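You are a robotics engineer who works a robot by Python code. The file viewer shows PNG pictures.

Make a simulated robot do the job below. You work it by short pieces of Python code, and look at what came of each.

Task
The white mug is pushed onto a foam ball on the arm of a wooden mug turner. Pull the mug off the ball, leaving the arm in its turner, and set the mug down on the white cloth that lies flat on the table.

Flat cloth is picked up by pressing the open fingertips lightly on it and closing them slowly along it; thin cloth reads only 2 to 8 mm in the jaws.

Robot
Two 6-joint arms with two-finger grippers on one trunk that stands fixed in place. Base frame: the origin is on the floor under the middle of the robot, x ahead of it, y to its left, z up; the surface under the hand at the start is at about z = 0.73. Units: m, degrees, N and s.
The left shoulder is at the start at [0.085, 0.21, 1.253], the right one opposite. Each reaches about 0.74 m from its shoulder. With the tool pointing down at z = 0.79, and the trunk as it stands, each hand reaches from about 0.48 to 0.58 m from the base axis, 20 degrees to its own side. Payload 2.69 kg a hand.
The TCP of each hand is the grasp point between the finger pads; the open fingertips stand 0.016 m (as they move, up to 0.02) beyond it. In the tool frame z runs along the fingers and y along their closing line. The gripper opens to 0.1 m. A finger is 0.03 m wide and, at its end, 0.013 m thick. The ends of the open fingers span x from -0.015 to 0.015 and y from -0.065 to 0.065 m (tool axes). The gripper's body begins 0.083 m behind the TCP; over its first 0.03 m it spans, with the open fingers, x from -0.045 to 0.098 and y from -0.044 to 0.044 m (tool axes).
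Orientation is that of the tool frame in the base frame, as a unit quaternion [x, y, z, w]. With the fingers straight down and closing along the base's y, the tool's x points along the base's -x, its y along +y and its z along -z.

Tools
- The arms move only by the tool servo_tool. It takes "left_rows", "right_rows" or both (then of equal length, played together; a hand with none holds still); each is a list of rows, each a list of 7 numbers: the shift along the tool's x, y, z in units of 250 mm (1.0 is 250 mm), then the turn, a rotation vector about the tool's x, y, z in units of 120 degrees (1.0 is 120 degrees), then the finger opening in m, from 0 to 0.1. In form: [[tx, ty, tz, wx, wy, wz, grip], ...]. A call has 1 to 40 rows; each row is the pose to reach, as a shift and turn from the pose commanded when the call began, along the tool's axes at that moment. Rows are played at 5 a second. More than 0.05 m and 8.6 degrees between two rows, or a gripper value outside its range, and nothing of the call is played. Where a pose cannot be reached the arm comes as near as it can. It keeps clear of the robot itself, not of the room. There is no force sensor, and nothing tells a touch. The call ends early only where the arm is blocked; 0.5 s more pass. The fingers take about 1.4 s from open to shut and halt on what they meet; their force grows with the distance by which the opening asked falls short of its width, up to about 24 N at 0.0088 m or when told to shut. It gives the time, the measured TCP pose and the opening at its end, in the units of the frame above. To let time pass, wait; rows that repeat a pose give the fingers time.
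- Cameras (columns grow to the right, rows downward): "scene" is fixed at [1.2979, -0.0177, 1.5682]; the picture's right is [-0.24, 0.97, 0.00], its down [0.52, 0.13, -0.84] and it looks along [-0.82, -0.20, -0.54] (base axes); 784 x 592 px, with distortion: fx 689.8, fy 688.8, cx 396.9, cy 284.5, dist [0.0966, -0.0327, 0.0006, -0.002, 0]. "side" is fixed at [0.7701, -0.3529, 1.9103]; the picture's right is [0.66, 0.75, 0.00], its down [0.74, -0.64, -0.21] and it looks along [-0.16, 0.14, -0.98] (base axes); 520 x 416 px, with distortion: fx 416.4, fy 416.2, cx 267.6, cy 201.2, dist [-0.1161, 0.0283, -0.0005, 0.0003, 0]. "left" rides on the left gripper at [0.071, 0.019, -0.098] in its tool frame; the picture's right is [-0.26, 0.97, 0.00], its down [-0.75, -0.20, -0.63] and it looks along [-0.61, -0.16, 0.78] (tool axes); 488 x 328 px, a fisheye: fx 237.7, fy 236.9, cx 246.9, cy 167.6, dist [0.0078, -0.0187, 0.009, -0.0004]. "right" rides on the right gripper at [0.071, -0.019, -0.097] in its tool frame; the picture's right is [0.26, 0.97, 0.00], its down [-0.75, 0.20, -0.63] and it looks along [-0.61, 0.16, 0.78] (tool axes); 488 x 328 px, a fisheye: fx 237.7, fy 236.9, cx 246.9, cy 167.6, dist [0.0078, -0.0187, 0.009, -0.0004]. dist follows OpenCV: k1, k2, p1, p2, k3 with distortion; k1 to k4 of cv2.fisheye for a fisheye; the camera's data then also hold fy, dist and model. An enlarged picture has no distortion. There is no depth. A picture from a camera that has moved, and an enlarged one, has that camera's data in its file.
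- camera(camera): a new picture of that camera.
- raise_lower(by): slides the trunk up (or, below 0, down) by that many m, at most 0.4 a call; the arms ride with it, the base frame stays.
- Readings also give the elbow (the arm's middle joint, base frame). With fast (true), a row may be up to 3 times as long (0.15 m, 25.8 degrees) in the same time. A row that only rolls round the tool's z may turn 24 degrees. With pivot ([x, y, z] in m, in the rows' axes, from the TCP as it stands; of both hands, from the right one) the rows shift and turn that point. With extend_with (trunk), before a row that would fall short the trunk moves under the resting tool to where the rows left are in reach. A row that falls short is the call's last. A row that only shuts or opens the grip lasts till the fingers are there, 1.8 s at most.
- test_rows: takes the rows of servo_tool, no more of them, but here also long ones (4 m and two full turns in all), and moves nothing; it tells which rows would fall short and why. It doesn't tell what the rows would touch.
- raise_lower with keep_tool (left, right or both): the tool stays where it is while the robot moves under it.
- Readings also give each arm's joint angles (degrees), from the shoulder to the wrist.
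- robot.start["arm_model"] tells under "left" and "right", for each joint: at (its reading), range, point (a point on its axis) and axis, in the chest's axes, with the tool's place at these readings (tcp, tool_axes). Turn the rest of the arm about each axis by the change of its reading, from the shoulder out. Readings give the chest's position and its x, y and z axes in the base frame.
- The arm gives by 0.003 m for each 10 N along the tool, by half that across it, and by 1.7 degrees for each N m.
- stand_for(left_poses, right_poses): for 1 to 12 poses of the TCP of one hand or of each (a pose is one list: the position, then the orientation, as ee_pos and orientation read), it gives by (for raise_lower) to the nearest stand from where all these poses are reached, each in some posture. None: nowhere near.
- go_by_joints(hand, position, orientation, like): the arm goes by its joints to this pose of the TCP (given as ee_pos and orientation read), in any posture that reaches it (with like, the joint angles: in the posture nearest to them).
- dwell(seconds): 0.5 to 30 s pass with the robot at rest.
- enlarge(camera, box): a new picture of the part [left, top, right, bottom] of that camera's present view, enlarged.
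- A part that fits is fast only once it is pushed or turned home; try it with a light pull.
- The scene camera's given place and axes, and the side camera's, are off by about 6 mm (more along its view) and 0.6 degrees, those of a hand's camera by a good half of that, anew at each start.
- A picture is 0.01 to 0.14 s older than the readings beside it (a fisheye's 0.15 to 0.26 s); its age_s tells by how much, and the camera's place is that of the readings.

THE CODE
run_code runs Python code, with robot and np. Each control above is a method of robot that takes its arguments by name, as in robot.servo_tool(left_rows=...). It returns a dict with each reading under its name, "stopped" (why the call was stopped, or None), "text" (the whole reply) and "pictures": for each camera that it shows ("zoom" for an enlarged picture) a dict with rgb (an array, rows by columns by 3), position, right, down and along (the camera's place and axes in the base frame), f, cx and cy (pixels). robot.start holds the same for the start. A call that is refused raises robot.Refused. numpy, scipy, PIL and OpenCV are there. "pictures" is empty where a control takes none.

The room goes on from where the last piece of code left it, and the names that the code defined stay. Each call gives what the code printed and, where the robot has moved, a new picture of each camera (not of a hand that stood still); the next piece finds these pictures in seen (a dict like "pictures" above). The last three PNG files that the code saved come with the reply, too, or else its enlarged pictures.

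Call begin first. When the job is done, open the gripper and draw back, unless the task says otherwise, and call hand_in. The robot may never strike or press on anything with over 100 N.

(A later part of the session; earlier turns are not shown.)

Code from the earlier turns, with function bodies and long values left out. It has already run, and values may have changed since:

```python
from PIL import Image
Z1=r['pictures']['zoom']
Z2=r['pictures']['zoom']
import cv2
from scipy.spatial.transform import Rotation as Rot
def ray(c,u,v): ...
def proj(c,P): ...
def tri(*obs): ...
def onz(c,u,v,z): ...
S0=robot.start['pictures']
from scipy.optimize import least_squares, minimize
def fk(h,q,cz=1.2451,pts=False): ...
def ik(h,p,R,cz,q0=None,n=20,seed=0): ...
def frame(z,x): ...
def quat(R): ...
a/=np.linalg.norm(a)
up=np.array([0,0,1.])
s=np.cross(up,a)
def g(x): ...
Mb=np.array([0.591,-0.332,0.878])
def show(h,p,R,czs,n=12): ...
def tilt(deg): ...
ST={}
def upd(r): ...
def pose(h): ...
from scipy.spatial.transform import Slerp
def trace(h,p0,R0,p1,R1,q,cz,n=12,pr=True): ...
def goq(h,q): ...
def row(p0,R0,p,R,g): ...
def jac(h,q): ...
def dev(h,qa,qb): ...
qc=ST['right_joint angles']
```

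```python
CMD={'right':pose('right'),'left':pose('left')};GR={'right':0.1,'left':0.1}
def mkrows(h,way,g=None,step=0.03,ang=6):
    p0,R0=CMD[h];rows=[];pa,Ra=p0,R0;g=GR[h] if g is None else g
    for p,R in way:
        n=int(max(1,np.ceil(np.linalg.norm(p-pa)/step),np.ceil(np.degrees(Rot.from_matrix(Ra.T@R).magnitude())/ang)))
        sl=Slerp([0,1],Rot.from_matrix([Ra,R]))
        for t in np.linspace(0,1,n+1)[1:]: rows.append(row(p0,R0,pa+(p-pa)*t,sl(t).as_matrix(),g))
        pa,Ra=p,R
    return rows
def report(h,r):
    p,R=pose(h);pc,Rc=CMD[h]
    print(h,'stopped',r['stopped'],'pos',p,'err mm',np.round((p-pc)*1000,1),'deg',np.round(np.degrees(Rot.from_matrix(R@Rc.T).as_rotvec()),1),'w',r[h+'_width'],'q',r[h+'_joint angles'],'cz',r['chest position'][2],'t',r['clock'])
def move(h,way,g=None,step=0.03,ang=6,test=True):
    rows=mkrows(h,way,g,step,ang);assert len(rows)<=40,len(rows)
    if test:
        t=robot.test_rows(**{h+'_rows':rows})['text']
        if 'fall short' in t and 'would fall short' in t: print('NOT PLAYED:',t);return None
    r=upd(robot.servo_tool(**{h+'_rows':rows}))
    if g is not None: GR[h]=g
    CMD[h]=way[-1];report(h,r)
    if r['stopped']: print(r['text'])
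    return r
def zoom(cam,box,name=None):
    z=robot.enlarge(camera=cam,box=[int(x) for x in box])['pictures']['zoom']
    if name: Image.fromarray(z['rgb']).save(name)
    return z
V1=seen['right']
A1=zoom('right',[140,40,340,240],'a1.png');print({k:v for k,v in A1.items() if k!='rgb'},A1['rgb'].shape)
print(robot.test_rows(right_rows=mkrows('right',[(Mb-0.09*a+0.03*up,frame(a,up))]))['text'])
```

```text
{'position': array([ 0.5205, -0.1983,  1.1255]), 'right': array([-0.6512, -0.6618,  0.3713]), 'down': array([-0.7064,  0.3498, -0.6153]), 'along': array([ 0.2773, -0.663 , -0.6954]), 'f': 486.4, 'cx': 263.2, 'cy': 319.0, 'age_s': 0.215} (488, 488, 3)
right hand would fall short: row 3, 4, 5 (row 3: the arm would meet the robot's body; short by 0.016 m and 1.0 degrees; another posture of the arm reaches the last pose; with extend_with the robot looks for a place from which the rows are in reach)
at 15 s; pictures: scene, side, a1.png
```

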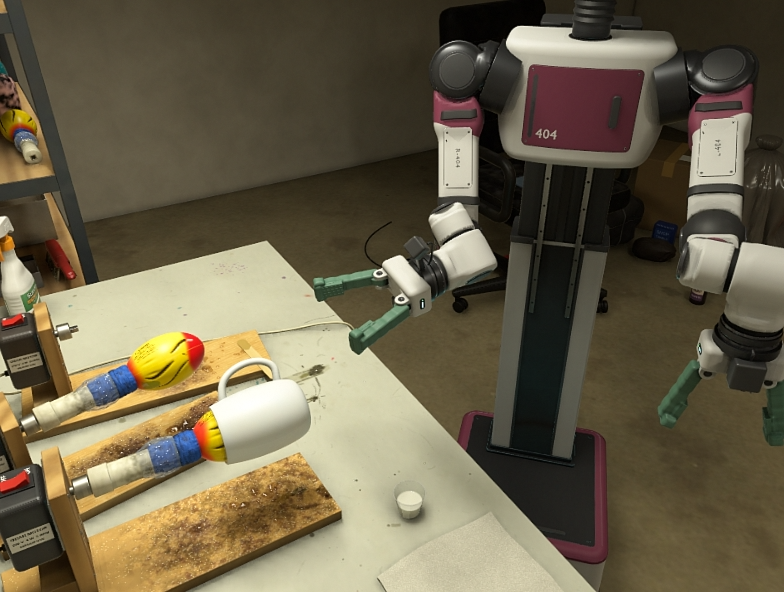

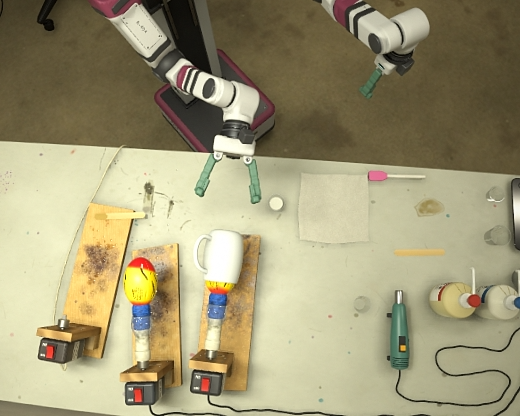

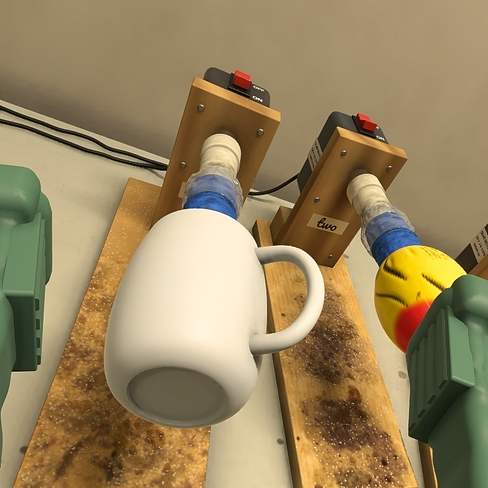

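```python
for d in [0.04,0.05,0.06,0.07,0.08]:
    print(d,robot.test_rows(right_rows=mkrows('right',[(Mb-d*a+0.0*up,frame(a,up))]))['text'])
for d in [0.06,0.08,0.10,0.12]:
    print(d,robot.stand_for(right_poses=[(Mb-d*a).tolist()+quat(frame(a,up)),(Mb+0.045*a).tolist()+quat(frame(a,up))])['text'])
qc=ST['right_joint angles']
for cz in [1.28,1.245,1.2,1.15,1.1,1.05,1.0]:
    for d in [-0.045,0.05,0.08]:
        e,q=ik('right',Mb-d*a,frame(a,up),cz,q0=[20,0,0,90,100,55,70])[0];print(cz,d,round(e,4),np.round(q),fk('right',q,cz,True)[2][3])
```

```text
0.04 every row is in reach
0.05 every row is in reach
0.06 every row is in reach
0.07 every row is in reach
0.08 right hand would fall short: row 5, 6 (row 5: the arm would meet the robot's body; short by 0.02 m and 1.0 degrees; another posture of the arm reaches the last pose; with extend_with the robot looks for a place from which the rows are in reach)
0.06 by: -0.3
0.08 by: -0.3
0.1 by: -0.4
0.12 by: -0.4
1.28 -0.045 0.024 [ 41.   5.   0.  25.  82.  52. 120.] [ 0.2863 -0.2117  1.08  ]
1.28 0.05 0.0 [ 28.  -5.   0.  42.  75.  61. 114.] [ 0.2294 -0.1718  1.0389]
1.28 0.08 0.0 [ 22.  -9.   0.  52.  73.  61. 109.] [ 0.1999 -0.1576  1.0257]
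1.245 -0.045 0.0055 [ 43.   5.   0.  25.  82.  55. 119.] [ 0.2943 -0.2091  1.0532]
1.245 0.05 0.0 [20. -6.  0. 65. 82. 56. 97.] [ 0.1948 -0.175   0.9853]
1.245 0.08 0.0 [ 16. -10.   0.  70.  78.  56.  95.] [ 0.1724 -0.1557  0.9797]
1.2 -0.045 0.0 [32.  7.  0. 58. 97. 53. 93.] [ 0.2511 -0.2291  0.9709]
1.2 0.05 0.0 [17. -6.  0. 81. 90. 54. 81.] [ 0.1767 -0.1763  0.9327]
1.2 0.08 0.0 [ 13. -11.   0.  86.  85.  52.  80.] [ 0.1556 -0.1524  0.9299]
1.15 -0.045 0.0 [ 28.   9.   0.  75. 109.  54.  76.] [ 0.2371 -0.243   0.9127]
1.15 0.05 0.0 [15. -6.  0. 94. 99. 54. 67.] [ 0.171  -0.1788  0.8803]
1.15 0.08 0.0 [ 11. -12.   0.  98.  94.  52.  66.] [ 0.1498 -0.1501  0.8787]
1.1 -0.045 0.0 [ 28.  12.   0.  85. 118.  58.  64.] [ 0.2373 -0.2557  0.8648]
1.1 0.05 0.0 [ 16.  -5.   0. 104. 107.  57.  54.] [ 0.1762 -0.1833  0.8317]
1.1 0.08 0.0 [ 12. -12.   0. 108. 102.  54.  52.] [ 0.1546 -0.1503  0.8301]
1.05 -0.045 0.0 [ 30.  15.   0.  93. 125.  63.  54.] [ 0.246  -0.2683  0.8236]
1.05 0.05 0.0 [ 19.  -3.   0. 112. 114.  62.  43.] [ 0.1909 -0.1902  0.7869]
1.05 0.08 0.0 [ 15. -11.   0. 116. 109.  58.  41.] [ 0.1691 -0.1535  0.784 ]
1.0 -0.045 0.0 [ 33.  18.   0.  99. 132.  69.  47.] [ 0.2608 -0.2809  0.7886]
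1.0 0.05 0.0 [ 24.  -0.   0. 117. 119.  69.  35.] [ 0.2138 -0.1998  0.7472]
1.0 0.08 0.0 [ 20.  -9.   0. 122. 114.  65.  31.] [ 0.1927 -0.1601  0.7418]
at 15 s; pictures: scene, side
```

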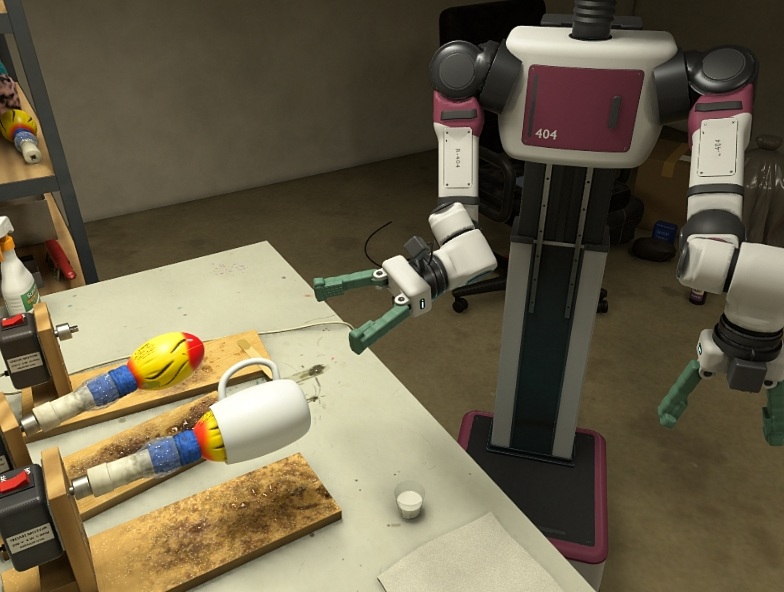

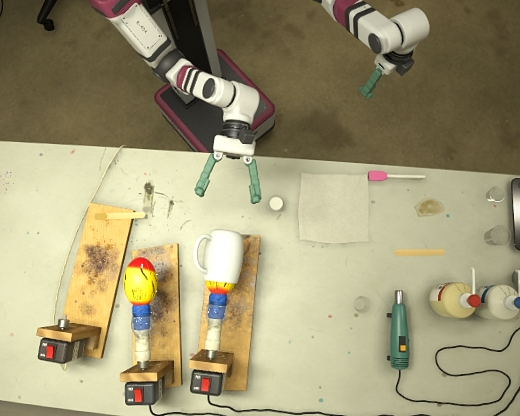

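```python
r=move('right',[(Mb+0.08*a+0.19*up-0.04*s,frame(tilt(30),up))])
V2=robot.camera(camera='right')['pictures']['right'];Image.fromarray(V2['rgb']).save('v2.png')
def boxof(c,pts,m=15):
    uv=proj(c,np.array(pts));l,t=uv.min(0)-m;rr,b=uv.max(0)+m;H,W=c['rgb'].shape[:2]
    return [max(0,l),max(0,t),min(W,rr),min(H,b)]
mugpts=[Mb+a*x+s*y+up*z for x in(0,0.16) for y in(-.06,.045) for z in(-.045,.06)]
A2=zoom('right',boxof(V2,mugpts,5),'a2.png')
r=move('right',[(Mb-0.05*a+0.13*up,frame(tilt(10),up)),(Mb-0.06*a+0.02*up,frame(a,up))])
V3=robot.camera(camera='right')['pictures']['right']
A3=zoom('right',boxof(V3,mugpts,5),'a3.png')
```

```text
NOT PLAYED: right hand would fall short: row 6 (row 6: joint 4 at its end (1 is at the shoulder); short by 0.018 m and 3.0 degrees; another posture of the arm reaches the last pose; with extend_with the robot looks for a place from which the rows are in reach)
right stopped None pos [ 0.5523 -0.2887  0.8982] err mm [ 1.9 -0.9  0.2] deg [-0.2 -0.1 -0.1] w 0.0999 q [17.6, -7.3, 0.0, 73.2, 83.4, 54.8, 90.1] cz 1.2454 t 16.3
at 16 s; pictures: scene, right, side, v2.png, a2.png, a3.png
```

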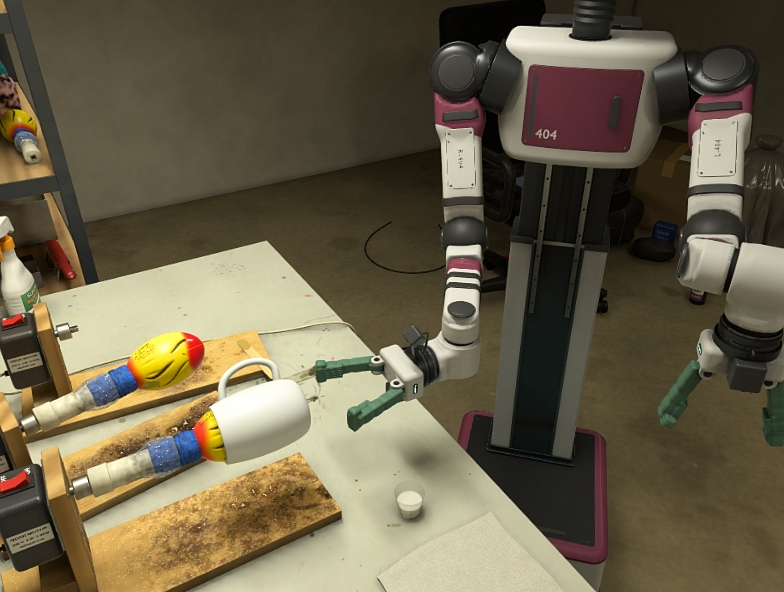

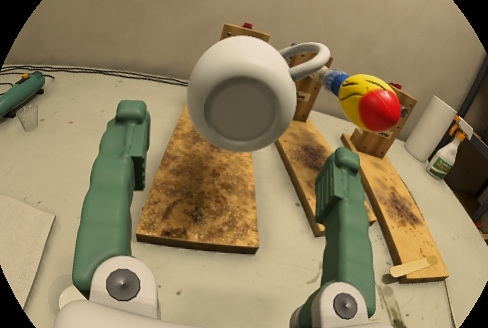

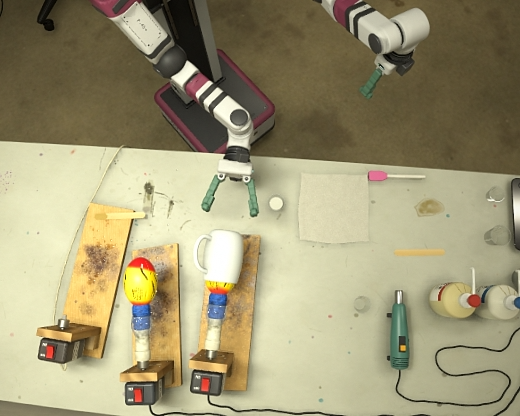

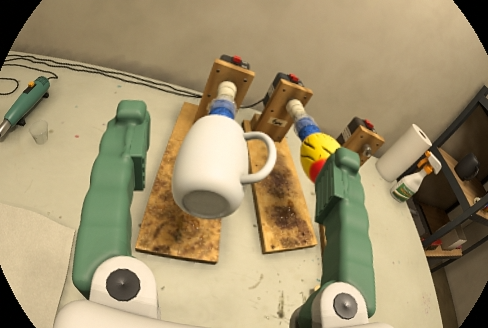

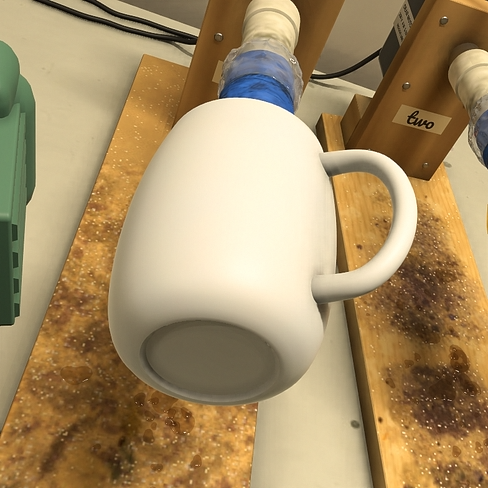

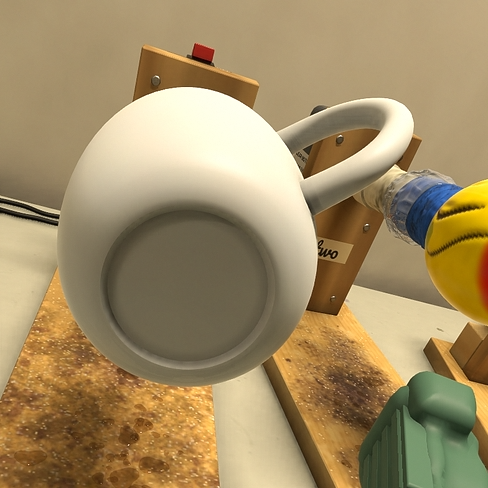

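```python
print('bottom',tri((A2,211,360),(A3,188.5,288)))
print('screw L',tri((A1,201,108),(A3,155,81)))
print('switch',tri((A1,242,79),(A3,203,52)))
print('handle low root',tri((A2,320,288),(A3,305,196)))
print('board corner R',tri((V1,217,263),(V3,258,248)),'L',tri((V1,136,250),(V3,138,237)))
print('socket',tri((A1,222,148),(Z1,180,360)),tri((A1,222,148),(Z2,257,288)))
Z3=zoom('scene',[170,340,330,480],'z3.png');Z4=zoom('side',[170,215,270,315],'z4.png')
```

```text
bottom (array([ 0.595 , -0.3289,  0.8976]), [0.0002, 0.0002])
screw L (array([ 0.8218, -0.5283,  0.9105]), [0.0002, 0.0002])
switch (array([ 0.8285, -0.5794,  0.9331]), [0.0008, 0.0008])
handle low root (array([ 0.5889, -0.3697,  0.9268]), [0.0004, 0.0004])
board corner R (array([ 0.5437, -0.3563,  0.7502]), [0.0001, 0.0001]) L (array([ 0.6367, -0.2596,  0.7405]), [0.0012, 0.0012])
socket (array([ 0.7984, -0.5463,  0.8806]), [0.0013, 0.0013]) (array([ 0.7952, -0.5485,  0.8824]), [0.0032, 0.0032])
at 16 s; pictures: z3.png, z4.png
```

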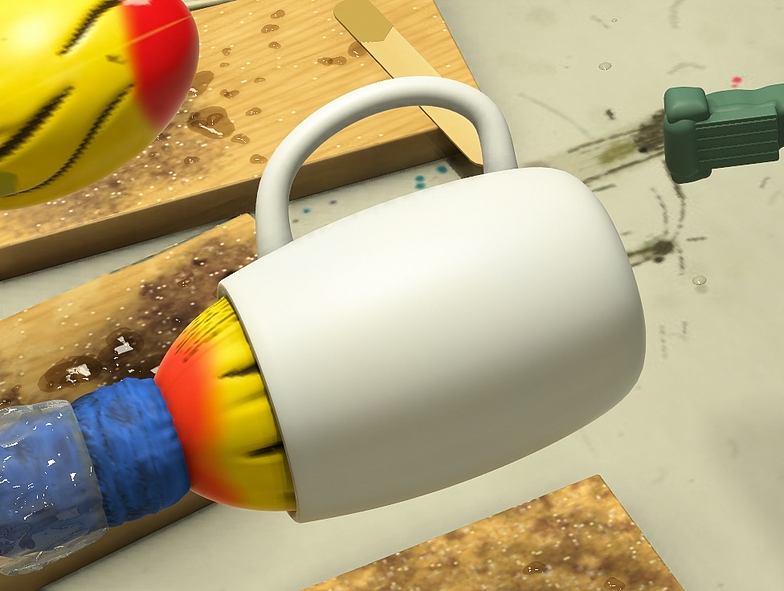

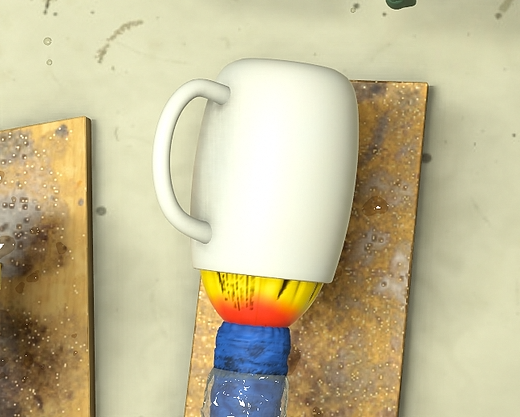

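```python
from scipy.ndimage import map_coordinates,gaussian_filter
from scipy.interpolate import PchipInterpolator
sil={'A2':[(220,98),(245,98),(275,104),(297,117),(314,140),(331,190),(336,230),(326,330),(312,360),(285,390),(250,403),(220,406),(180,401),(145,385),(120,358),(109,320),(111,285),(121,235),(137,188),(158,148),(177,119),(198,104)],
'A3':[(180,87),(215,90),(245,104),(270,126),(296,163),(316,240),(312,280),(295,325),(265,362),(225,382),(190,386),(140,374),(100,345),(72,305),(57,250),(62,205),(80,162),(105,124),(135,101),(160,90)],
'Z3':[(222,282),(240,269),(320,228),(380,202),(440,182),(535,167),(565,172),(595,199),(622,243),(640,300),(646,345),(639,382),(615,407),(560,440),(500,468),(430,493),(360,511),(305,522)],
'Z4':[(250,58),(290,61),(325,67),(348,78),(357,100),(359,140),(354,190),(345,240),(335,280),(300,281),(250,276),(200,269),(192,260),(192,190),(198,145),(225,68)]}
cams={'A2':A2,'A3':A3,'Z3':Z3,'Z4':Z4}
def refine(c,pts,ctr):
    g=gaussian_filter(c['rgb'].astype(float),(0.7,0.7,0));out=[]
    for p in pts:
        p=np.array(p,float);n=p-ctr;n/=np.linalg.norm(n);ts=np.linspace(-4,4,33)
        v=np.stack([map_coordinates(g[...,k],[p[1]+ts*n[1],p[0]+ts*n[0]],order=1) for k in range(3)],1)
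        d=np.linalg.norm(np.gradient(v,axis=0),axis=1);out.append(p+n*ts[np.argmax(d)])
    return np.array(out)
SP={k:refine(cams[k],v,np.mean(v,0)) for k,v in sil.items()}
TK=np.array([0,0.02,0.06,0.12,0.25,0.45,0.7,1.0])
def prof(L,rr,n=60):
    t=np.r_[np.linspace(0,.12,20),np.linspace(.13,1,n)];return t*L,PchipInterpolator(TK,rr)(t)
def corr(c,w,dp=np.zeros(3)):
    R=Rot.from_rotvec(w).as_matrix();c=dict(c)
    for k in('right','down','along'): c[k]=R@c[k]
    c['position']=c['position']+dp;return c
def circles(B,u,t,r,n=90):
    e1=np.cross(u,up);e1/=np.linalg.norm(e1);e2=np.cross(e1,u);th=np.linspace(0,2*np.pi,n,endpoint=False)
    return (B+t[:,None,None]*u+r[:,None,None]*(np.cos(th)[None,:,None]*e1+np.sin(th)[None,:,None]*e2)).reshape(-1,3)
def pin(c,P):
    P=P-c['position'];z=P@c['along'];return np.stack([c['f']*(P@c['right'])/z+c['cx'],c['f']*(P@c['down'])/z+c['cy']],1)
def silres(c,pts,P):
    h=cv2.convexHull(pin(c,P).astype(np.float32))
    return np.array([cv2.pointPolygonTest(h,(float(x),float(y)),True) for x,y in pts])
def unpack(x):
    u=np.array([np.cos(x[3])*np.cos(x[4]),np.sin(x[3])*np.cos(x[4]),np.sin(x[4])])
    return x[:3],u,x[5],x[6:14],{'A2':A2,'A3':A3,'Z3':corr(Z3,x[14:17],x[20:23]),'Z4':corr(Z4,x[17:20],x[23:26])}
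def res(x):
    B,u,L,rr,cc=unpack(x);P=circles(B,u,*prof(L,rr))
    out=[silres(cc[k],SP[k],P)*(0.6 if k=='Z3' else 1) for k in SP]
    out+= [x[14:20]/np.radians(.5),x[20:26]/0.005,np.diff(rr,2)/0.02]
    out+= [(pin(A2,B[None])[0]-[211,360])/3,(pin(A3,B[None])[0]-[188.5,288])/2]
    return np.concatenate(out)
x0=np.r_[0.595,-0.329,0.8976,np.arctan2(a[1],a[0]),0,0.115,0.028,0.034,0.038,0.041,0.043,0.0435,0.042,0.038,np.zeros(12)]
def njac(f,x,h=2e-4): return np.array([(f(x+h*e)-f(x-h*e))/(2*h) for e in np.eye(len(x))]).T
fit=least_squares(res,x0,jac=lambda x:njac(res,x),loss='soft_l1',x_scale=0.01,max_nfev=30)
B,u,L,rr,cc=unpack(fit.x);print('B',B,'u',u,'L',L,'r',rr,'cam',np.degrees(fit.x[14:20]),fit.x[20:26],'rms',np.sqrt(np.mean(fit.fun**2)))
def overlay(c,P,name,col=(255,0,0)):
    im=c['rgb'].copy();h=cv2.convexHull(proj(c,P).astype(np.float32));cv2.polylines(im,[np.round(h).astype(np.int32)],True,col,1);Image.fromarray(im).save(name)
P=circles(B,u,*prof(L,rr))
for k in ('A2','A3','Z3'): overlay(cc[k],P,k+'o.png')
```

```text
B [ 0.5946 -0.3284  0.8969] u [ 0.6834 -0.7292 -0.0364] L 0.12321660391551453 r [0.0307 0.0344 0.0402 0.0427 0.0458 0.0479 0.0467 0.0407] cam [ 0.3658  0.8004  0.3458  0.2077 -0.1131  0.1049] [ 0.0004  0.0005  0.0015  0.0005  0.0011 -0.0001] rms 0.6937009375553028
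at 16 s; pictures: A2o.png, A3o.png, Z3o.png
```

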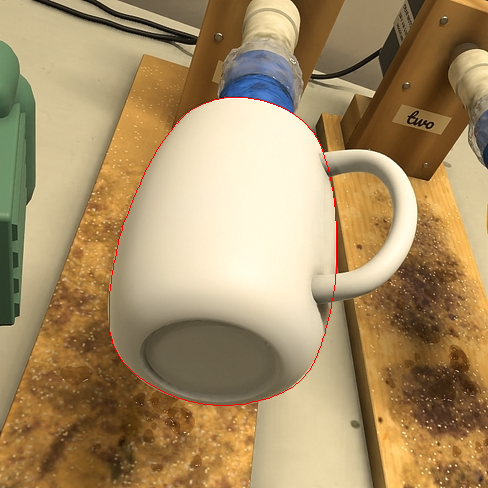

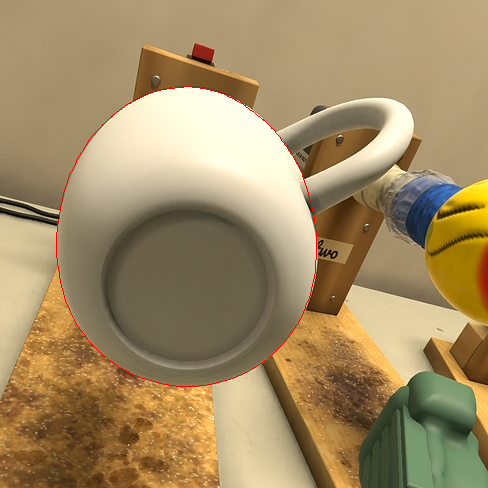

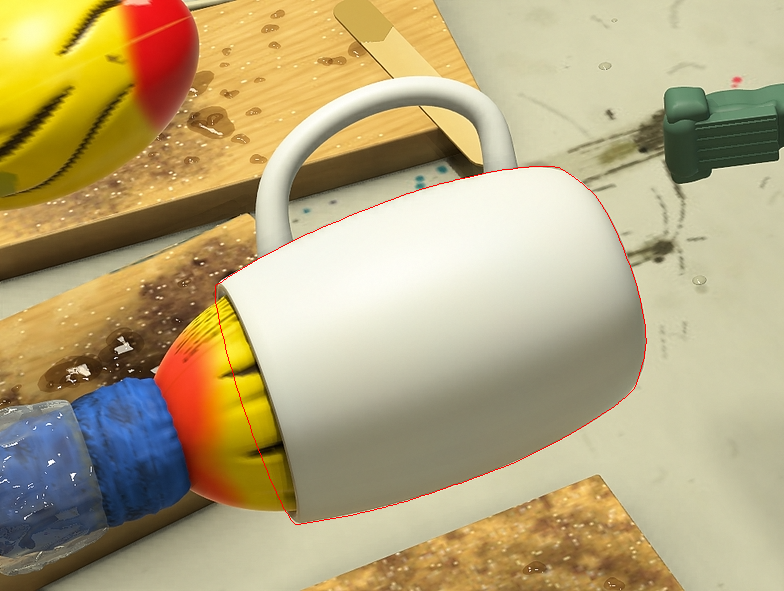

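```python
G1=zoom('side',[185,150,285,230],'g1.png');G2=zoom('scene',[300,325,450,440],'g2.png');G3=zoom('right',[60,80,400,328],'g3.png')
```

```text
at 16 s; pictures: g1.png, g2.png, g3.png
```

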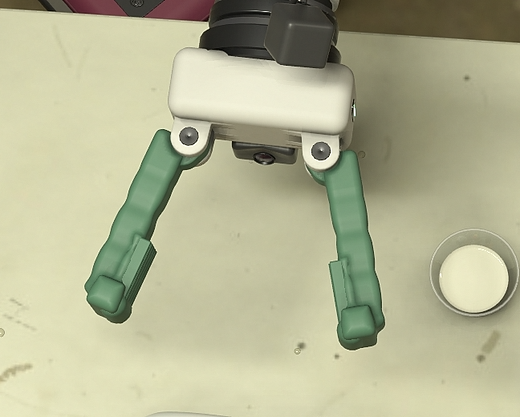

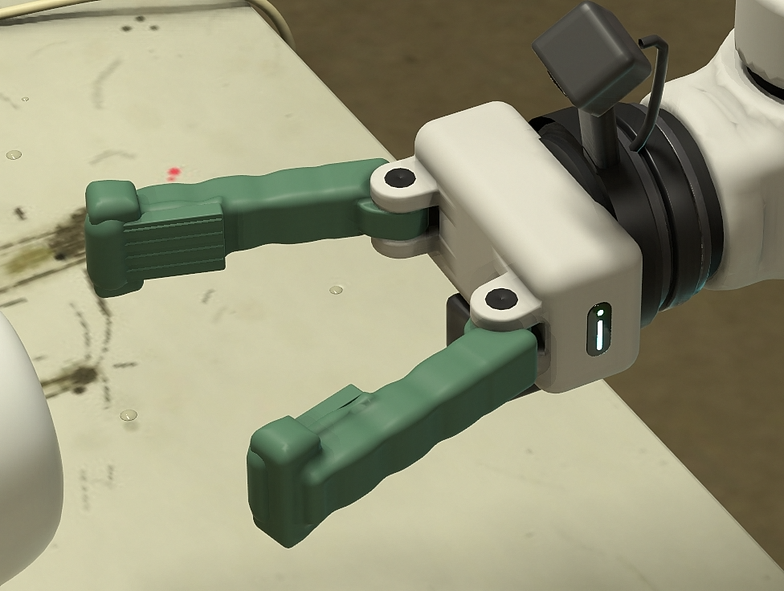

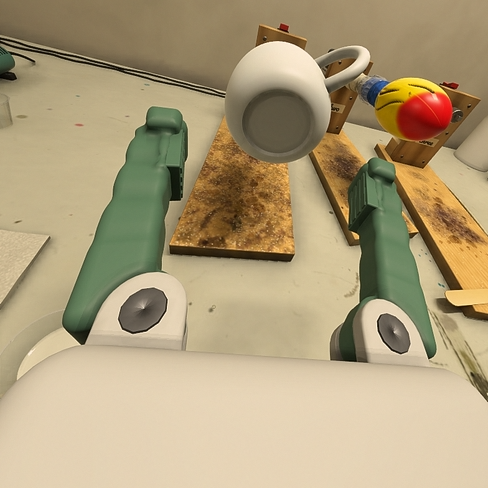

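```python
def grip(h,g,n=3):
    r=upd(robot.servo_tool(**{h+'_rows':[[0,0,0,0,0,0,g]]*n}));GR[h]=g;report(h,r);return r
ims=[];ims2=[]
for g in [0.08,0.05,0.012,0.0]:
    grip('right',g)
    ims.append(zoom('side',[195,165,275,229])['rgb']);ims2.append(zoom('scene',[300,325,450,440])['rgb'])
Image.fromarray(np.vstack([np.hstack(ims[:2]),np.hstack(ims[2:])])).save('g1.png')
Image.fromarray(np.vstack([np.hstack(ims2[:2]),np.hstack(ims2[2:])])).resize((1176,888)).save('g2.png')
```

```text
right stopped None pos [ 0.5527 -0.2887  0.8971] err mm [ 2.3 -0.9 -0.9] deg [-0.2 -0.2 -0.4] w 0.08 q [17.5, -7.3, 0.0, 73.2, 83.4, 54.8, 90.1] cz 1.2454 t 17.4
right stopped None pos [ 0.5528 -0.2888  0.897 ] err mm [ 2.4 -1.  -1. ] deg [-0.3 -0.1 -0.3] w 0.0503 q [17.5, -7.3, 0.0, 73.1, 83.4, 54.8, 90.2] cz 1.2454 t 18.8
right stopped None pos [ 0.553  -0.2888  0.8968] err mm [ 2.6 -1.  -1.2] deg [-0.2 -0.1 -0.1] w 0.0119 q [17.6, -7.3, 0.0, 73.0, 83.4, 54.9, 90.2] cz 1.2454 t 20.2
right stopped None pos [ 0.5532 -0.2888  0.8967] err mm [ 2.8 -1.  -1.3] deg [-0.3 -0.1 -0.1] w 0.0002 q [17.7, -7.2, 0.0, 72.9, 83.4, 54.9, 90.3] cz 1.2454 t 21.4
at 21 s; pictures: scene, right, side, g1.png, g2.png
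```

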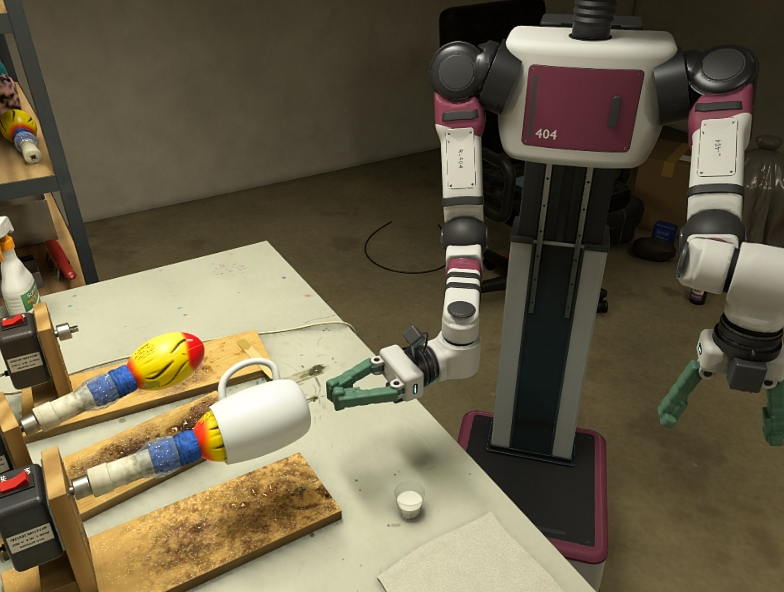

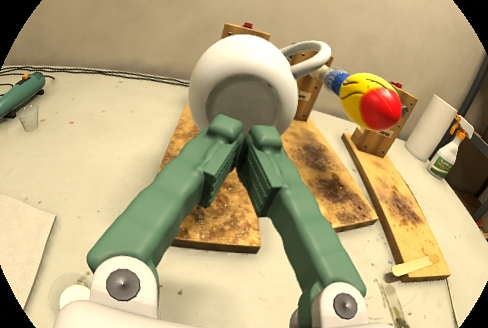

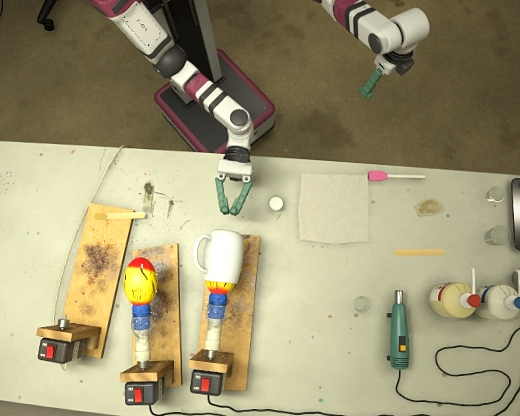

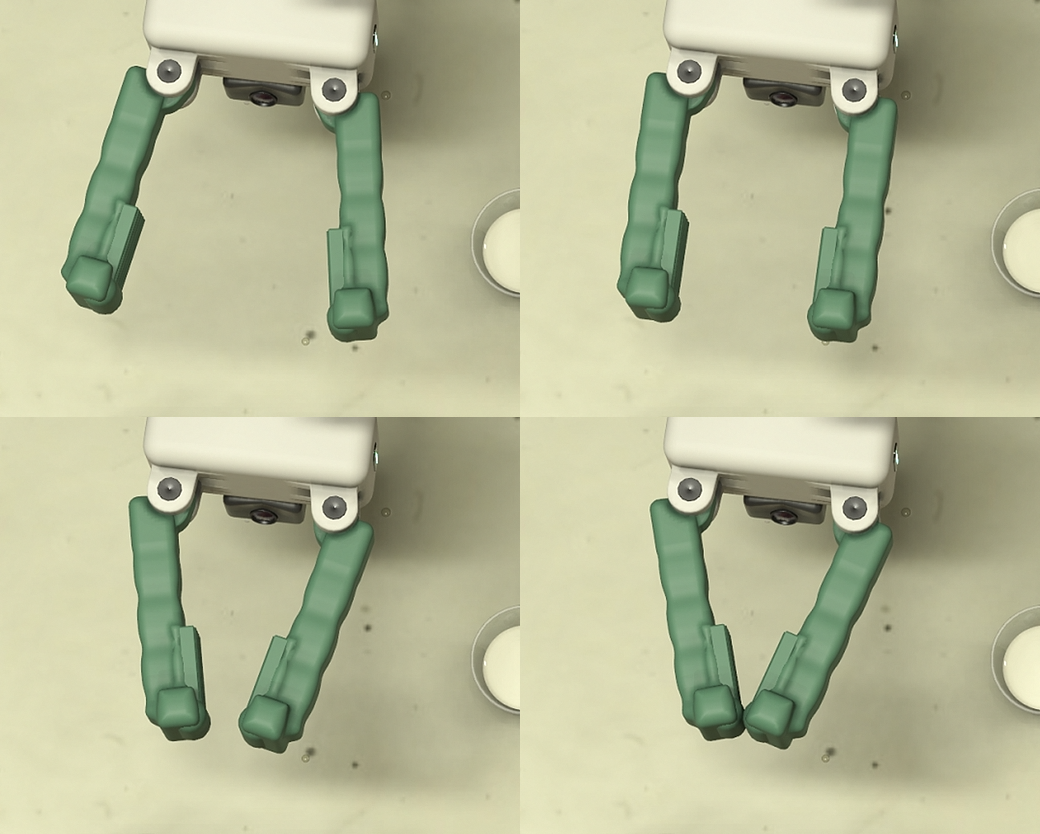

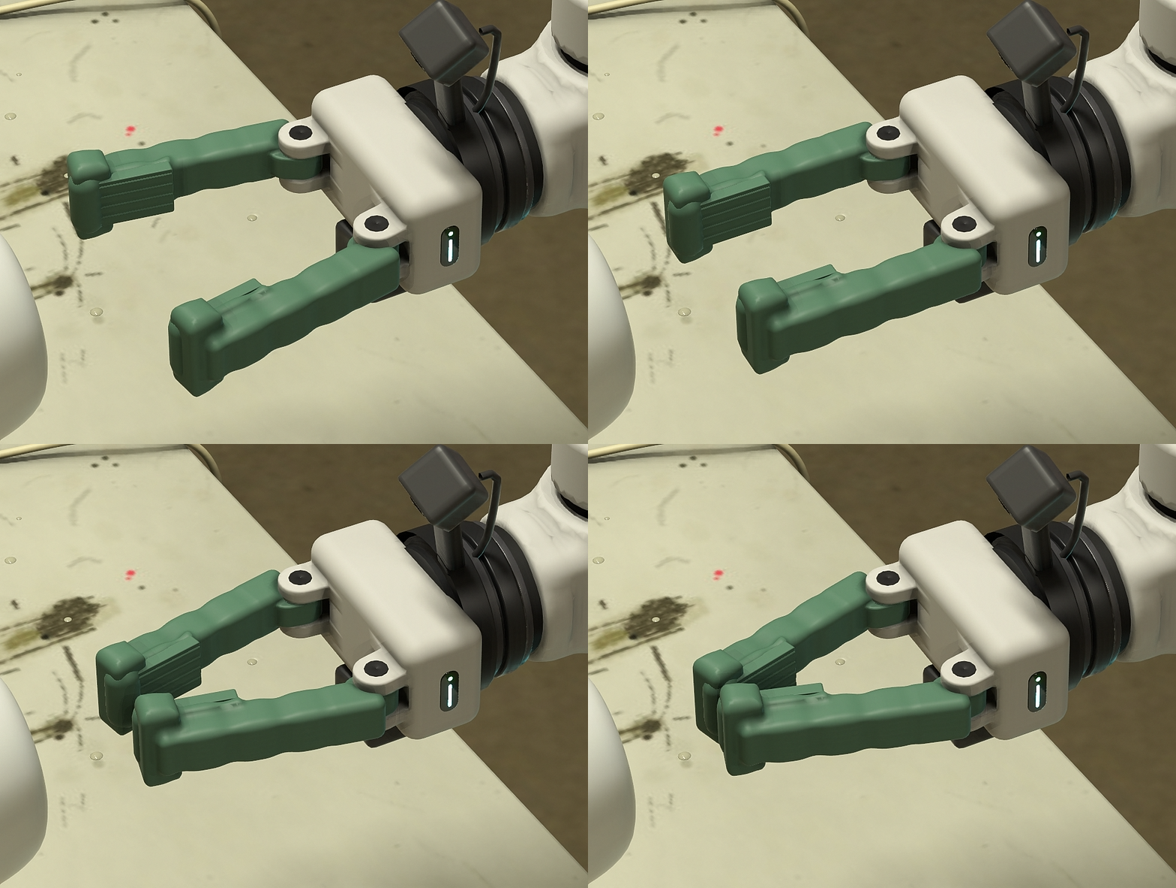

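```python
s2=np.cross(up,u);s2/=np.linalg.norm(s2);up2=np.cross(u,s2)
qc=ST['right_joint angles']
for sg in (1,-1):
    print('x =',sg,'s');q=trace('right',*CMD['right'],B-0.04*u,frame(u,sg*s2),qc,1.245,n=3)
def rz(d): return Rot.from_euler('z',d,degrees=True).as_matrix()
def ldir(psi,th): 
    psi,th=np.radians([psi,th]);return np.array([np.cos(psi)*np.cos(th),np.sin(psi)*np.cos(th),-np.sin(th)])
print('left placement')
for psi,th in [(-45,20),(-45,30),(-55,20),(-35,20)]:
    print(psi,th);show('left',np.array([0.70,-0.04,0.83]),frame(ldir(psi,th),up),[1.1,1.0],n=8)
    print(robot.stand_for(left_poses=[[0.70,-0.04,0.83]+quat(frame(ldir(psi,th),up))])['text'])
```

```text
x = 1 s
0.33 0.0 [17. -6.  0. 74. 86. 54. 58.]
0.67 0.0 [18. -5.  0. 74. 89. 54. 27.]
1.0 0.0 [20. -4.  0. 73. 91. 54. -4.]
x = -1 s
0.33 0.0 [ 18.  -6.   0.  74.  86.  55. 118.]
0.67 0.0 [ 19.  -5.   0.  73.  89.  55. 147.]
1.0 0.0058 [ 18.  -4.   0.  76.  94.  53. 172.]
left placement
-45 20
  cz 1.1 [ 59.  -5.   0.  35.  54. -32. 126.] elbow [0.3281 0.1373 0.9684] wrist [0.5638 0.0962 0.9001]
  cz 1.0 [  60.    3.    0.   34. -116.   38.  -60.] elbow [0.3409 0.1757 0.8767] wrist [0.5638 0.0962 0.9001]
  cz 1.0 [ 57.  -6.   0.  59.  34. -49. 150.] elbow [0.3228 0.1352 0.8608] wrist [0.5638 0.0963 0.9001]
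by: -0.3
-45 30
  cz 1.1 [ 65.  -6.   0.  29.  41. -37. 139.] elbow [0.3374 0.1249 0.9935] wrist [0.5745 0.0856 0.9325]
  cz 1.0 [  66.    4.    0.   31. -128.   46.  -48.] elbow [0.3545 0.1742 0.9068] wrist [0.5745 0.0855 0.9325]
  cz 1.0 [ 64.  -6.   0.  53.  29. -57. 156.] elbow [0.3356 0.128  0.8875] wrist [0.5745 0.0856 0.9325]
by: -0.3
-55 20
  cz 1.0 [ 69.   4.   0.  12. -95.  44. -86.] elbow [0.3588 0.1689 0.9204] wrist [0.5895 0.1178 0.9001]
  cz 1.0 [ 63.  -1.   0.  49.  54. -52. 135.] elbow [0.3437 0.1544 0.8896] wrist [0.5895 0.1178 0.9001]
by: None
-35 20
  cz 1.1 [ 57.  -6.   0.  15. -84.  16. -98.] elbow [0.3223 0.1369 0.9592] wrist [0.5422 0.0705 0.9001]
  cz 1.1 [ 53. -12.   0.  42.  27. -26. 150.] elbow [0.3038 0.1159 0.9437] wrist [0.5422 0.0705 0.9001]
  cz 1.0 [  56.    1.    0.   46. -138.   35.  -36.] elbow [0.3295 0.1717 0.8579] wrist [0.5422 0.0705 0.9001]
  cz 1.0 [ 55. -12.   0.  62.  15. -44. 164.] elbow [0.3059 0.1123 0.8487] wrist [0.5422 0.0705 0.9001]
by: -0.3
at 21 s; pictures: scene, side
```

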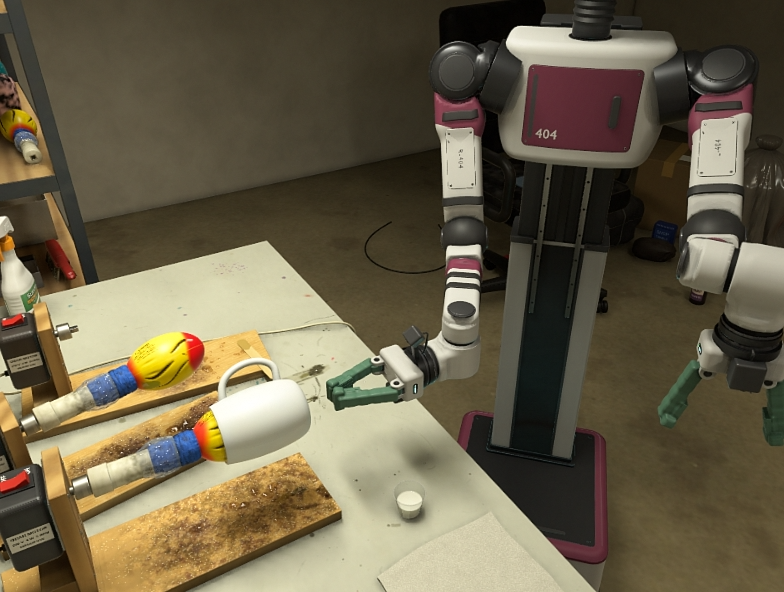

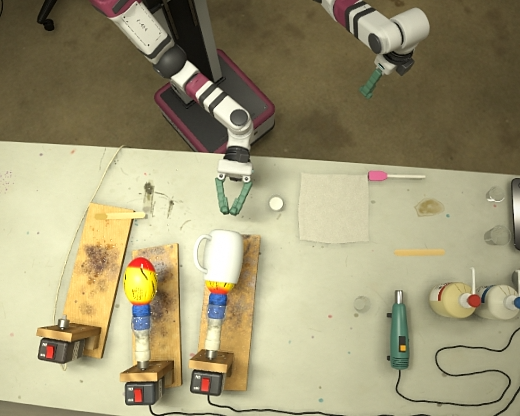

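```python
Rg=frame(u,s2)
hd=np.array([0.5889,-0.3697,0.9268])-B;hd-=u*(hd@u);hd/=np.linalg.norm(hd);hT=Rg.T@hd;print('handle in tool',hT)
def rot(ax,d): ax=np.array(ax,float);return Rot.from_rotvec(ax/np.linalg.norm(ax)*np.radians(d)).as_matrix()
cz=1.15
e,q=ik('right',B-0.06*u,Rg,cz,q0=[15,-6,0,94,99,54,-20])[0];print(e,np.round(q))
p1=B-0.06*u+0.07*up-0.02*s2
Rup=frame(up,s2)
q=trace('right',B-0.06*u,Rg,p1,Rg,q,cz,2)
p2=np.array([0.46,-0.16,1.09]);q=trace('right',p1,Rg,p2,Rup,q,cz,6);print('handle',Rup@hT)
for psi in(-60,-75):
  for yaw in (60,90):
    n=ldir(psi,0);lat=np.cross(up,n)
    RH=rot(lat,-20)@rz(yaw)@Rup;uH=RH[:,2]
    pH=np.array([0.50,-0.07,1.07])
    qq=trace('right',p2,Rup,pH,RH,q,cz,4,pr=False)
    print(psi,yaw,'right',np.round(qq),'wrist',fk('right',qq,cz,True)[2][5],'uH',uH,'handle.n',(RH@hT)@n)
  nH=rot(lat,-20)@n;th=np.radians(25);zl=nH*np.cos(th)-uH*np.sin(th);pl=pH+0.075*uH
  for sg in(1,-1):
    print(' left cam',sg);show('left',pl,frame(zl,sg*uH),[cz],n=8)
    print(' left back',sg);show('left',pl-0.08*zl,frame(zl,sg*uH),[cz],n=8)
```

```text
handle in tool [-0.7233  0.6906  0.    ]
3.226536000837469e-11 [ 15.  -7.   0. 101. 105.  55. -33.]
0.5 0.0 [ 14.  -5.   0. 109. 111.  58. -42.]
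1.0 0.0 [ 15.  -3.   0. 116. 117.  63. -49.]
0.17 0.0 [ 11. -14.   0. 114.  90.  44. -34.]
0.33 0.0 [ 11. -21.   0. 104.  50.  40.  -3.]
0.5 0.0 [ 13. -21.   0.  91.  24.  52.  19.]
0.67 0.0 [ 17. -18.   0.  81.  11.  66.  28.]
0.83 0.0 [ 22. -13.   0.  72.   2.  78.  31.]
1.0 0.0 [27. -9.  0. 66. -7. 88. 32.]
handle [-1.      0.0093  0.    ]
-60 60 right [ 50.  -6.   0.  19. -20. 115.  77.] wrist [ 0.5242 -0.1337  0.8808] uH [-0.171   0.2962  0.9397] handle.n 0.4622580323726233
-60 90 right [ 50.  -6.   0.  19. -20. 115. 107.] wrist [ 0.5242 -0.1337  0.8808] uH [-0.171   0.2962  0.9397] handle.n 0.8093931269133438
 left cam 1
  cz 1.15 [  42.    4.    0.  109. -124.   71.  -21.] elbow [0.2891 0.2021 0.9528] wrist [0.3851 0.1291 1.1584]
  cz 1.15 [ 41. -21.   0. 129.  33. -92. 163.] elbow [0.2509 0.0876 0.9549] wrist [0.3851 0.1291 1.1583]
 left back 1
  cz 1.15 [  37.   22.    0.  120. -111.   68.  -11.] elbow [0.2778 0.295  0.9591] wrist [0.3452 0.1981 1.1653]
 left cam -1
  cz 1.15 [  42.    3.    0.  109. -124.   71.  159.] elbow [0.2891 0.2021 0.9528] wrist [0.385  0.129  1.1584]
  cz 1.15 [ 41. -21.   0. 129.  33. -92. -17.] elbow [0.2509 0.0875 0.9549] wrist [0.3851 0.1291 1.1583]
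 left back -1
  cz 1.15 [  37.   22.    0.  120. -111.   68.  169.] elbow [0.2778 0.2949 0.9591] wrist [0.3452 0.1981 1.1653]
  cz 1.15 [ 36.  -1.   0. 144.  49. -92.  -0.] elbow [0.2635 0.1839 0.9312] wrist [0.3457 0.1981 1.1653]
-75 60 right [ 47.  -6.   0.  25. -21. 109.  79.] wrist [ 0.5181 -0.1377  0.8774] uH [-0.0885  0.3304  0.9397] handle.n 0.6582550774998154
-75 90 right [ 47.  -6.   0.  25. -21. 109. 109.] wrist [ 0.5181 -0.1378  0.8774] uH [-0.0885  0.3304  0.9397] handle.n 0.9053723723131136
 left cam 1
  cz 1.15 [  46.    7.    0.   92. -103.   72.  -38.] elbow [0.3072 0.2163 0.9728] wrist [0.4405 0.152  1.1584]
  cz 1.15 [ 44.  -2.   0. 120.  62. -84. 165.] elbow [0.2916 0.1704 0.9593] wrist [0.4406 0.1521 1.1583]
 left back 1
  cz 1.15 [ 42.  22.   0.  99. -89.  71. -36.] elbow [0.2935 0.2932 0.9752] wrist [0.4199 0.229  1.1653]
  cz 1.15 [ 39.  20.   0. 128.  80. -74. 172.] elbow [0.285  0.2853 0.9625] wrist [0.4199 0.229  1.1653]
 left cam -1
  cz 1.15 [ 44.  -2.   0. 120.  62. -84. -15.] elbow [0.2916 0.1703 0.9592] wrist [0.4405 0.152  1.1583]
  cz 1.15 [  46.    7.    0.   92. -103.   72.  142.] elbow [0.3072 0.2162 0.9728] wrist [0.4405 0.152  1.1584]
 left back -1
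  cz 1.15 [ 39.  20.   0. 128.  80. -74.  -8.] elbow [0.285  0.2853 0.9625] wrist [0.4199 0.229  1.1653]
  cz 1.15 [ 42.  22.   0.  99. -89.  71. 144.] elbow [0.2935 0.2932 0.9752] wrist [0.4198 0.229  1.1653]
at 21 s; pictures: none, as the robot has not moved
```

```python
grip('right',0.1)
r=upd(robot.raise_lower(by=-0.08,keep_tool='right'));print(r['text'])
CMD['left']=pose('left')
r=move('right',[(B-0.05*u,frame(u,up))])
V4=robot.camera(camera='right')['pictures']['right']
mp=circles(B,u,*prof(L,rr),n=16)
A4=zoom('right',boxof(V4,mp,12),'a4.png');P4=pose('right')
r=move('right',[(B-0.05*u,Rg)],ang=8)
robot.dwell(seconds=0.5)
V5=robot.camera(camera='right')['pictures']['right']
A5=zoom('right',boxof(V5,mp,12),'a5.png');P5=pose('right')
overlay(A4,P,'a4.png');overlay(A5,P,'a5.png')
```

```text
right stopped None pos [ 0.5532 -0.289   0.8974] err mm [ 2.8 -1.2 -0.6] deg [-0.3  0.  -0.2] w 0.0998 q [17.6, -7.2, 0.0, 73.2, 83.7, 54.8, 89.9] cz 1.2454 t 23.6
clock: 25.6
left_ee_pos: [0.5631, 0.2128, 0.8894]
left_orientation: [0.0, 1.0, -0.001, -0.001]
left_width: 0.1
left_joint angles: [53.4, 6.8, 0.0, 63.9, 11.9, -114.8, 13.5]
left_elbow: [0.3298, 0.203, 1.0195]
right_ee_pos: [0.5525, -0.289, 0.8975]
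right_orientation: [0.646, -0.284, 0.647, 0.288]
right_width: 0.0998
right_joint angles: [14.3, -7.4, 0.0, 95.8, 97.7, 53.7, 65.7]
right_elbow: [0.1626, -0.1712, 0.8962]
trunk travel left (down, up): [-0.723, 0.217]
chest position: [0.0005, 0.0, 1.1682]
chest axes: [[1.0, 0.0, -0.0001], [0.0, 1.0, 0.0], [0.0001, 0.0, 1.0]]
right stopped None pos [ 0.5621 -0.2926  0.8985] err mm [ 1.7 -0.6 -0.2] deg [-0.1 -0.1 -0.3] w 0.0998 q [16.2, -5.0, 0.0, 95.3, 103.4, 55.4, 62.9] cz 1.1682 t 26.3
right stopped None pos [ 0.5624 -0.2927  0.898 ] err mm [ 2.  -0.7 -0.7] deg [0.  0.2 0. ] w 0.0998 q [16.0, -4.8, 0.0, 95.5, 103.9, 55.2, -27.5] cz 1.1681 t 29.1
at 30 s; pictures: scene, right, left, side, a4.png, a5.png
```

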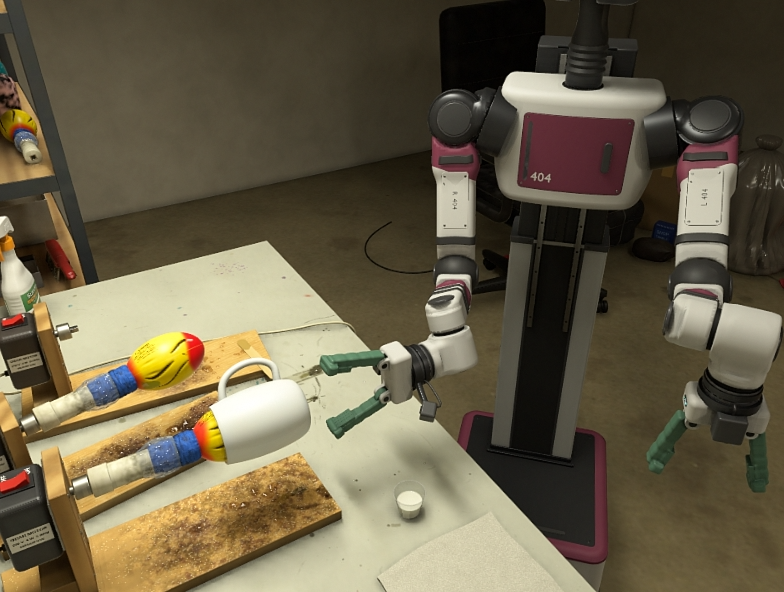

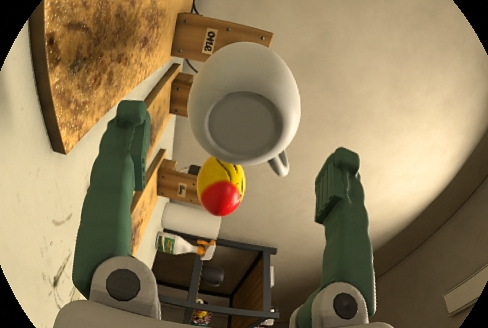

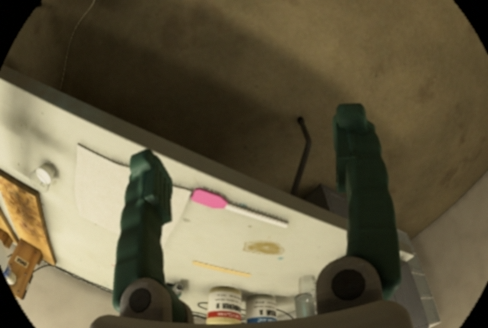

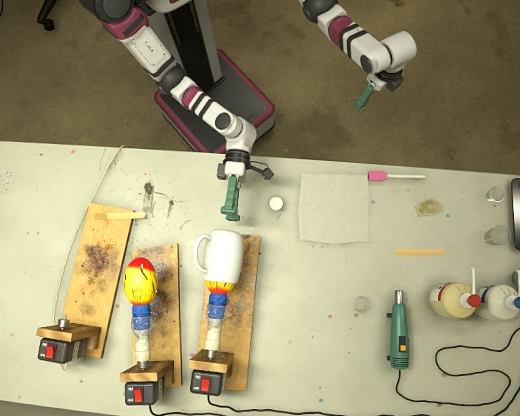

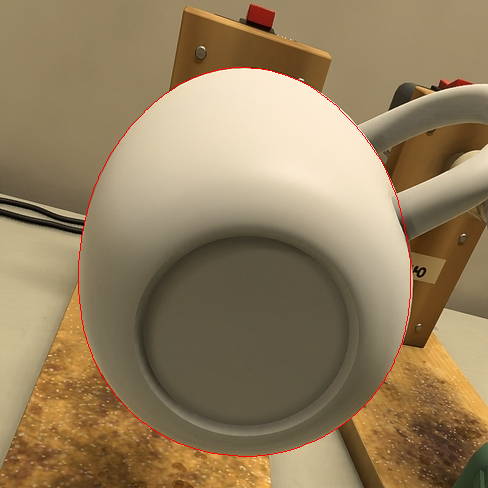

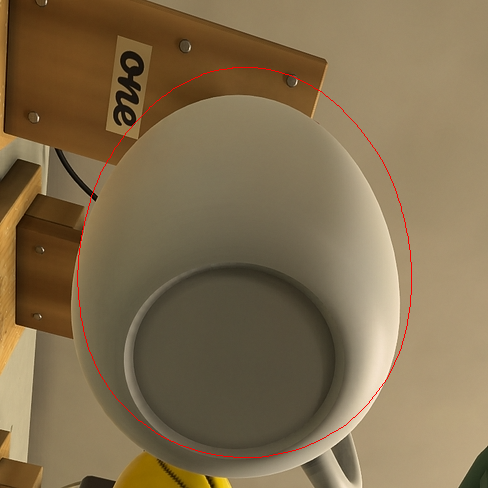

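```python
sil['A4']=[(245,68),(280,74),(315,92),(345,120),(378,165),(411,260),(410,305),(398,355),(372,398),(335,432),(295,450),(250,456),(200,450),(150,428),(110,388),(87,335),(79,280),(83,220),(101,163),(130,118),(165,88),(205,72)]
sil['A5']=[(240,95),(275,100),(310,117),(343,148),(370,190),(390,240),(400,295),(397,350),(380,397),(360,424),(280,471),(240,477),(200,474),(160,460),(120,432),(90,390),(74,340),(72,295),(80,245),(100,193),(125,153),(160,118),(200,100)]
for k,c in (('A4',A4),('A5',A5)): cams[k]=c;SP[k]=refine(c,sil[k],np.mean(sil[k],0))
camR=np.array([[0.26,0.97,0],[-0.75,0.20,-0.63],[-0.61,0.16,0.78]])
c0=S0['right'];R00=Rot.from_quat(robot.start['right_orientation']).as_matrix()
def CM(c): return np.stack([c['right'],c['down'],c['along']],1)
CT={'right':R00.T@CM(c0),'left':Rot.from_quat(robot.start['left_orientation']).as_matrix().T@CM(S0['left'])}
def hcorr(c,m,h='right'):
    Rt=CM(c)@np.linalg.inv(CT[h]);return corr(c,Rt@m[:3],Rt@m[3:])
feats=[[('A1',201,108),('A3',155,81),('A4',201,52),('A5',291,81)],[('A3',366,228),('A4',463,239)],[('A3',334,299),('A4',420,328),('A2',427,166)],[('A1',344,153),('A3',339,139),('A2',445,20)]]
cams['A1']=A1
def unpack(x):
    u=np.array([np.cos(x[3])*np.cos(x[4]),np.sin(x[3])*np.cos(x[4]),np.sin(x[4])])
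    cc={k:hcorr(cams[k],x[26:32]) for k in cams if k[0]=='A'}
    cc.update({'Z3':corr(Z3,x[14:17],x[20:23]),'Z4':corr(Z4,x[17:20],x[23:26])})
    return x[:3],u,x[5],x[6:14],cc
def res(x):
    B,u,L,rr,cc=unpack(x);P=circles(B,u,*prof(L,rr))
    out=[silres(cc[k],SP[k],P)*(0.6 if k in('Z3','A4','A5') else 1) for k in SP]
    out+= [x[14:20]/np.radians(.5),x[20:26]/0.005,np.diff(rr,2)/0.02,x[26:29]/np.radians(.4),x[29:32]/0.003]
    out+= [(pin(cc[k],B[None])[0]-pt)/4 for k,pt in (('A2',[211,360]),('A3',[188.5,288]),('A4',[247,333]),('A5',[235,361]))]
    for F in feats:
        X=tri(*[(cc[k],a_,b_) for k,a_,b_ in F])[0]
        out+=[(pin(cc[k],X[None])[0]-[a_,b_])/1.5 for k,a_,b_ in F]
    return np.concatenate(out)
fit2=least_squares(res,np.r_[fit.x,np.zeros(6)],jac=lambda x:njac(res,x),loss='soft_l1',x_scale=0.01,max_nfev=30)
B,u,L,rr,cc=unpack(fit2.x);MR=fit2.x[26:32]
print('B',B,'u',u,'L',L,'r',rr,'cam',np.degrees(fit2.x[14:20]),fit2.x[20:26],'mount',np.degrees(MR[:3]),MR[3:],'rms',np.sqrt(np.mean(fit2.fun**2)));print(np.round(fit2.fun[-32:],1))
P=circles(B,u,*prof(L,rr))
for k in ('A4','A5','Z3'): overlay(cc[k],P,k+'o.png')
```

```text
B [ 0.5928 -0.3322  0.9002] u [ 0.6794 -0.7329 -0.0349] L 0.12326132656234717 r [0.0308 0.0345 0.0404 0.0429 0.0461 0.048  0.0468 0.0408] cam [ 0.0381  0.8634  0.2314  0.0178 -0.0094 -0.0949] [ 0.0013 -0.0002  0.0037  0.0005  0.0001  0.0035] mount [-0.1673 -0.0509 -0.4296] [0.0038 0.0027 0.0008] rms 0.593344472266704
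[-0.4  0.6 -0.2  0.7 -0.4  2.1  0.   1.8 -0.1  0.2 -0.1  0.7  0.7 -1.4
 -0.1 -0.5 -0.8  0.3  1.  -0.3 -0.5  0.9  0.7 -1.3 -0.1  0.1  0.1  0.
  0.  -0.  -0.1  0.1]
at 30 s; pictures: A4o.png, A5o.png, Z3o.png
```

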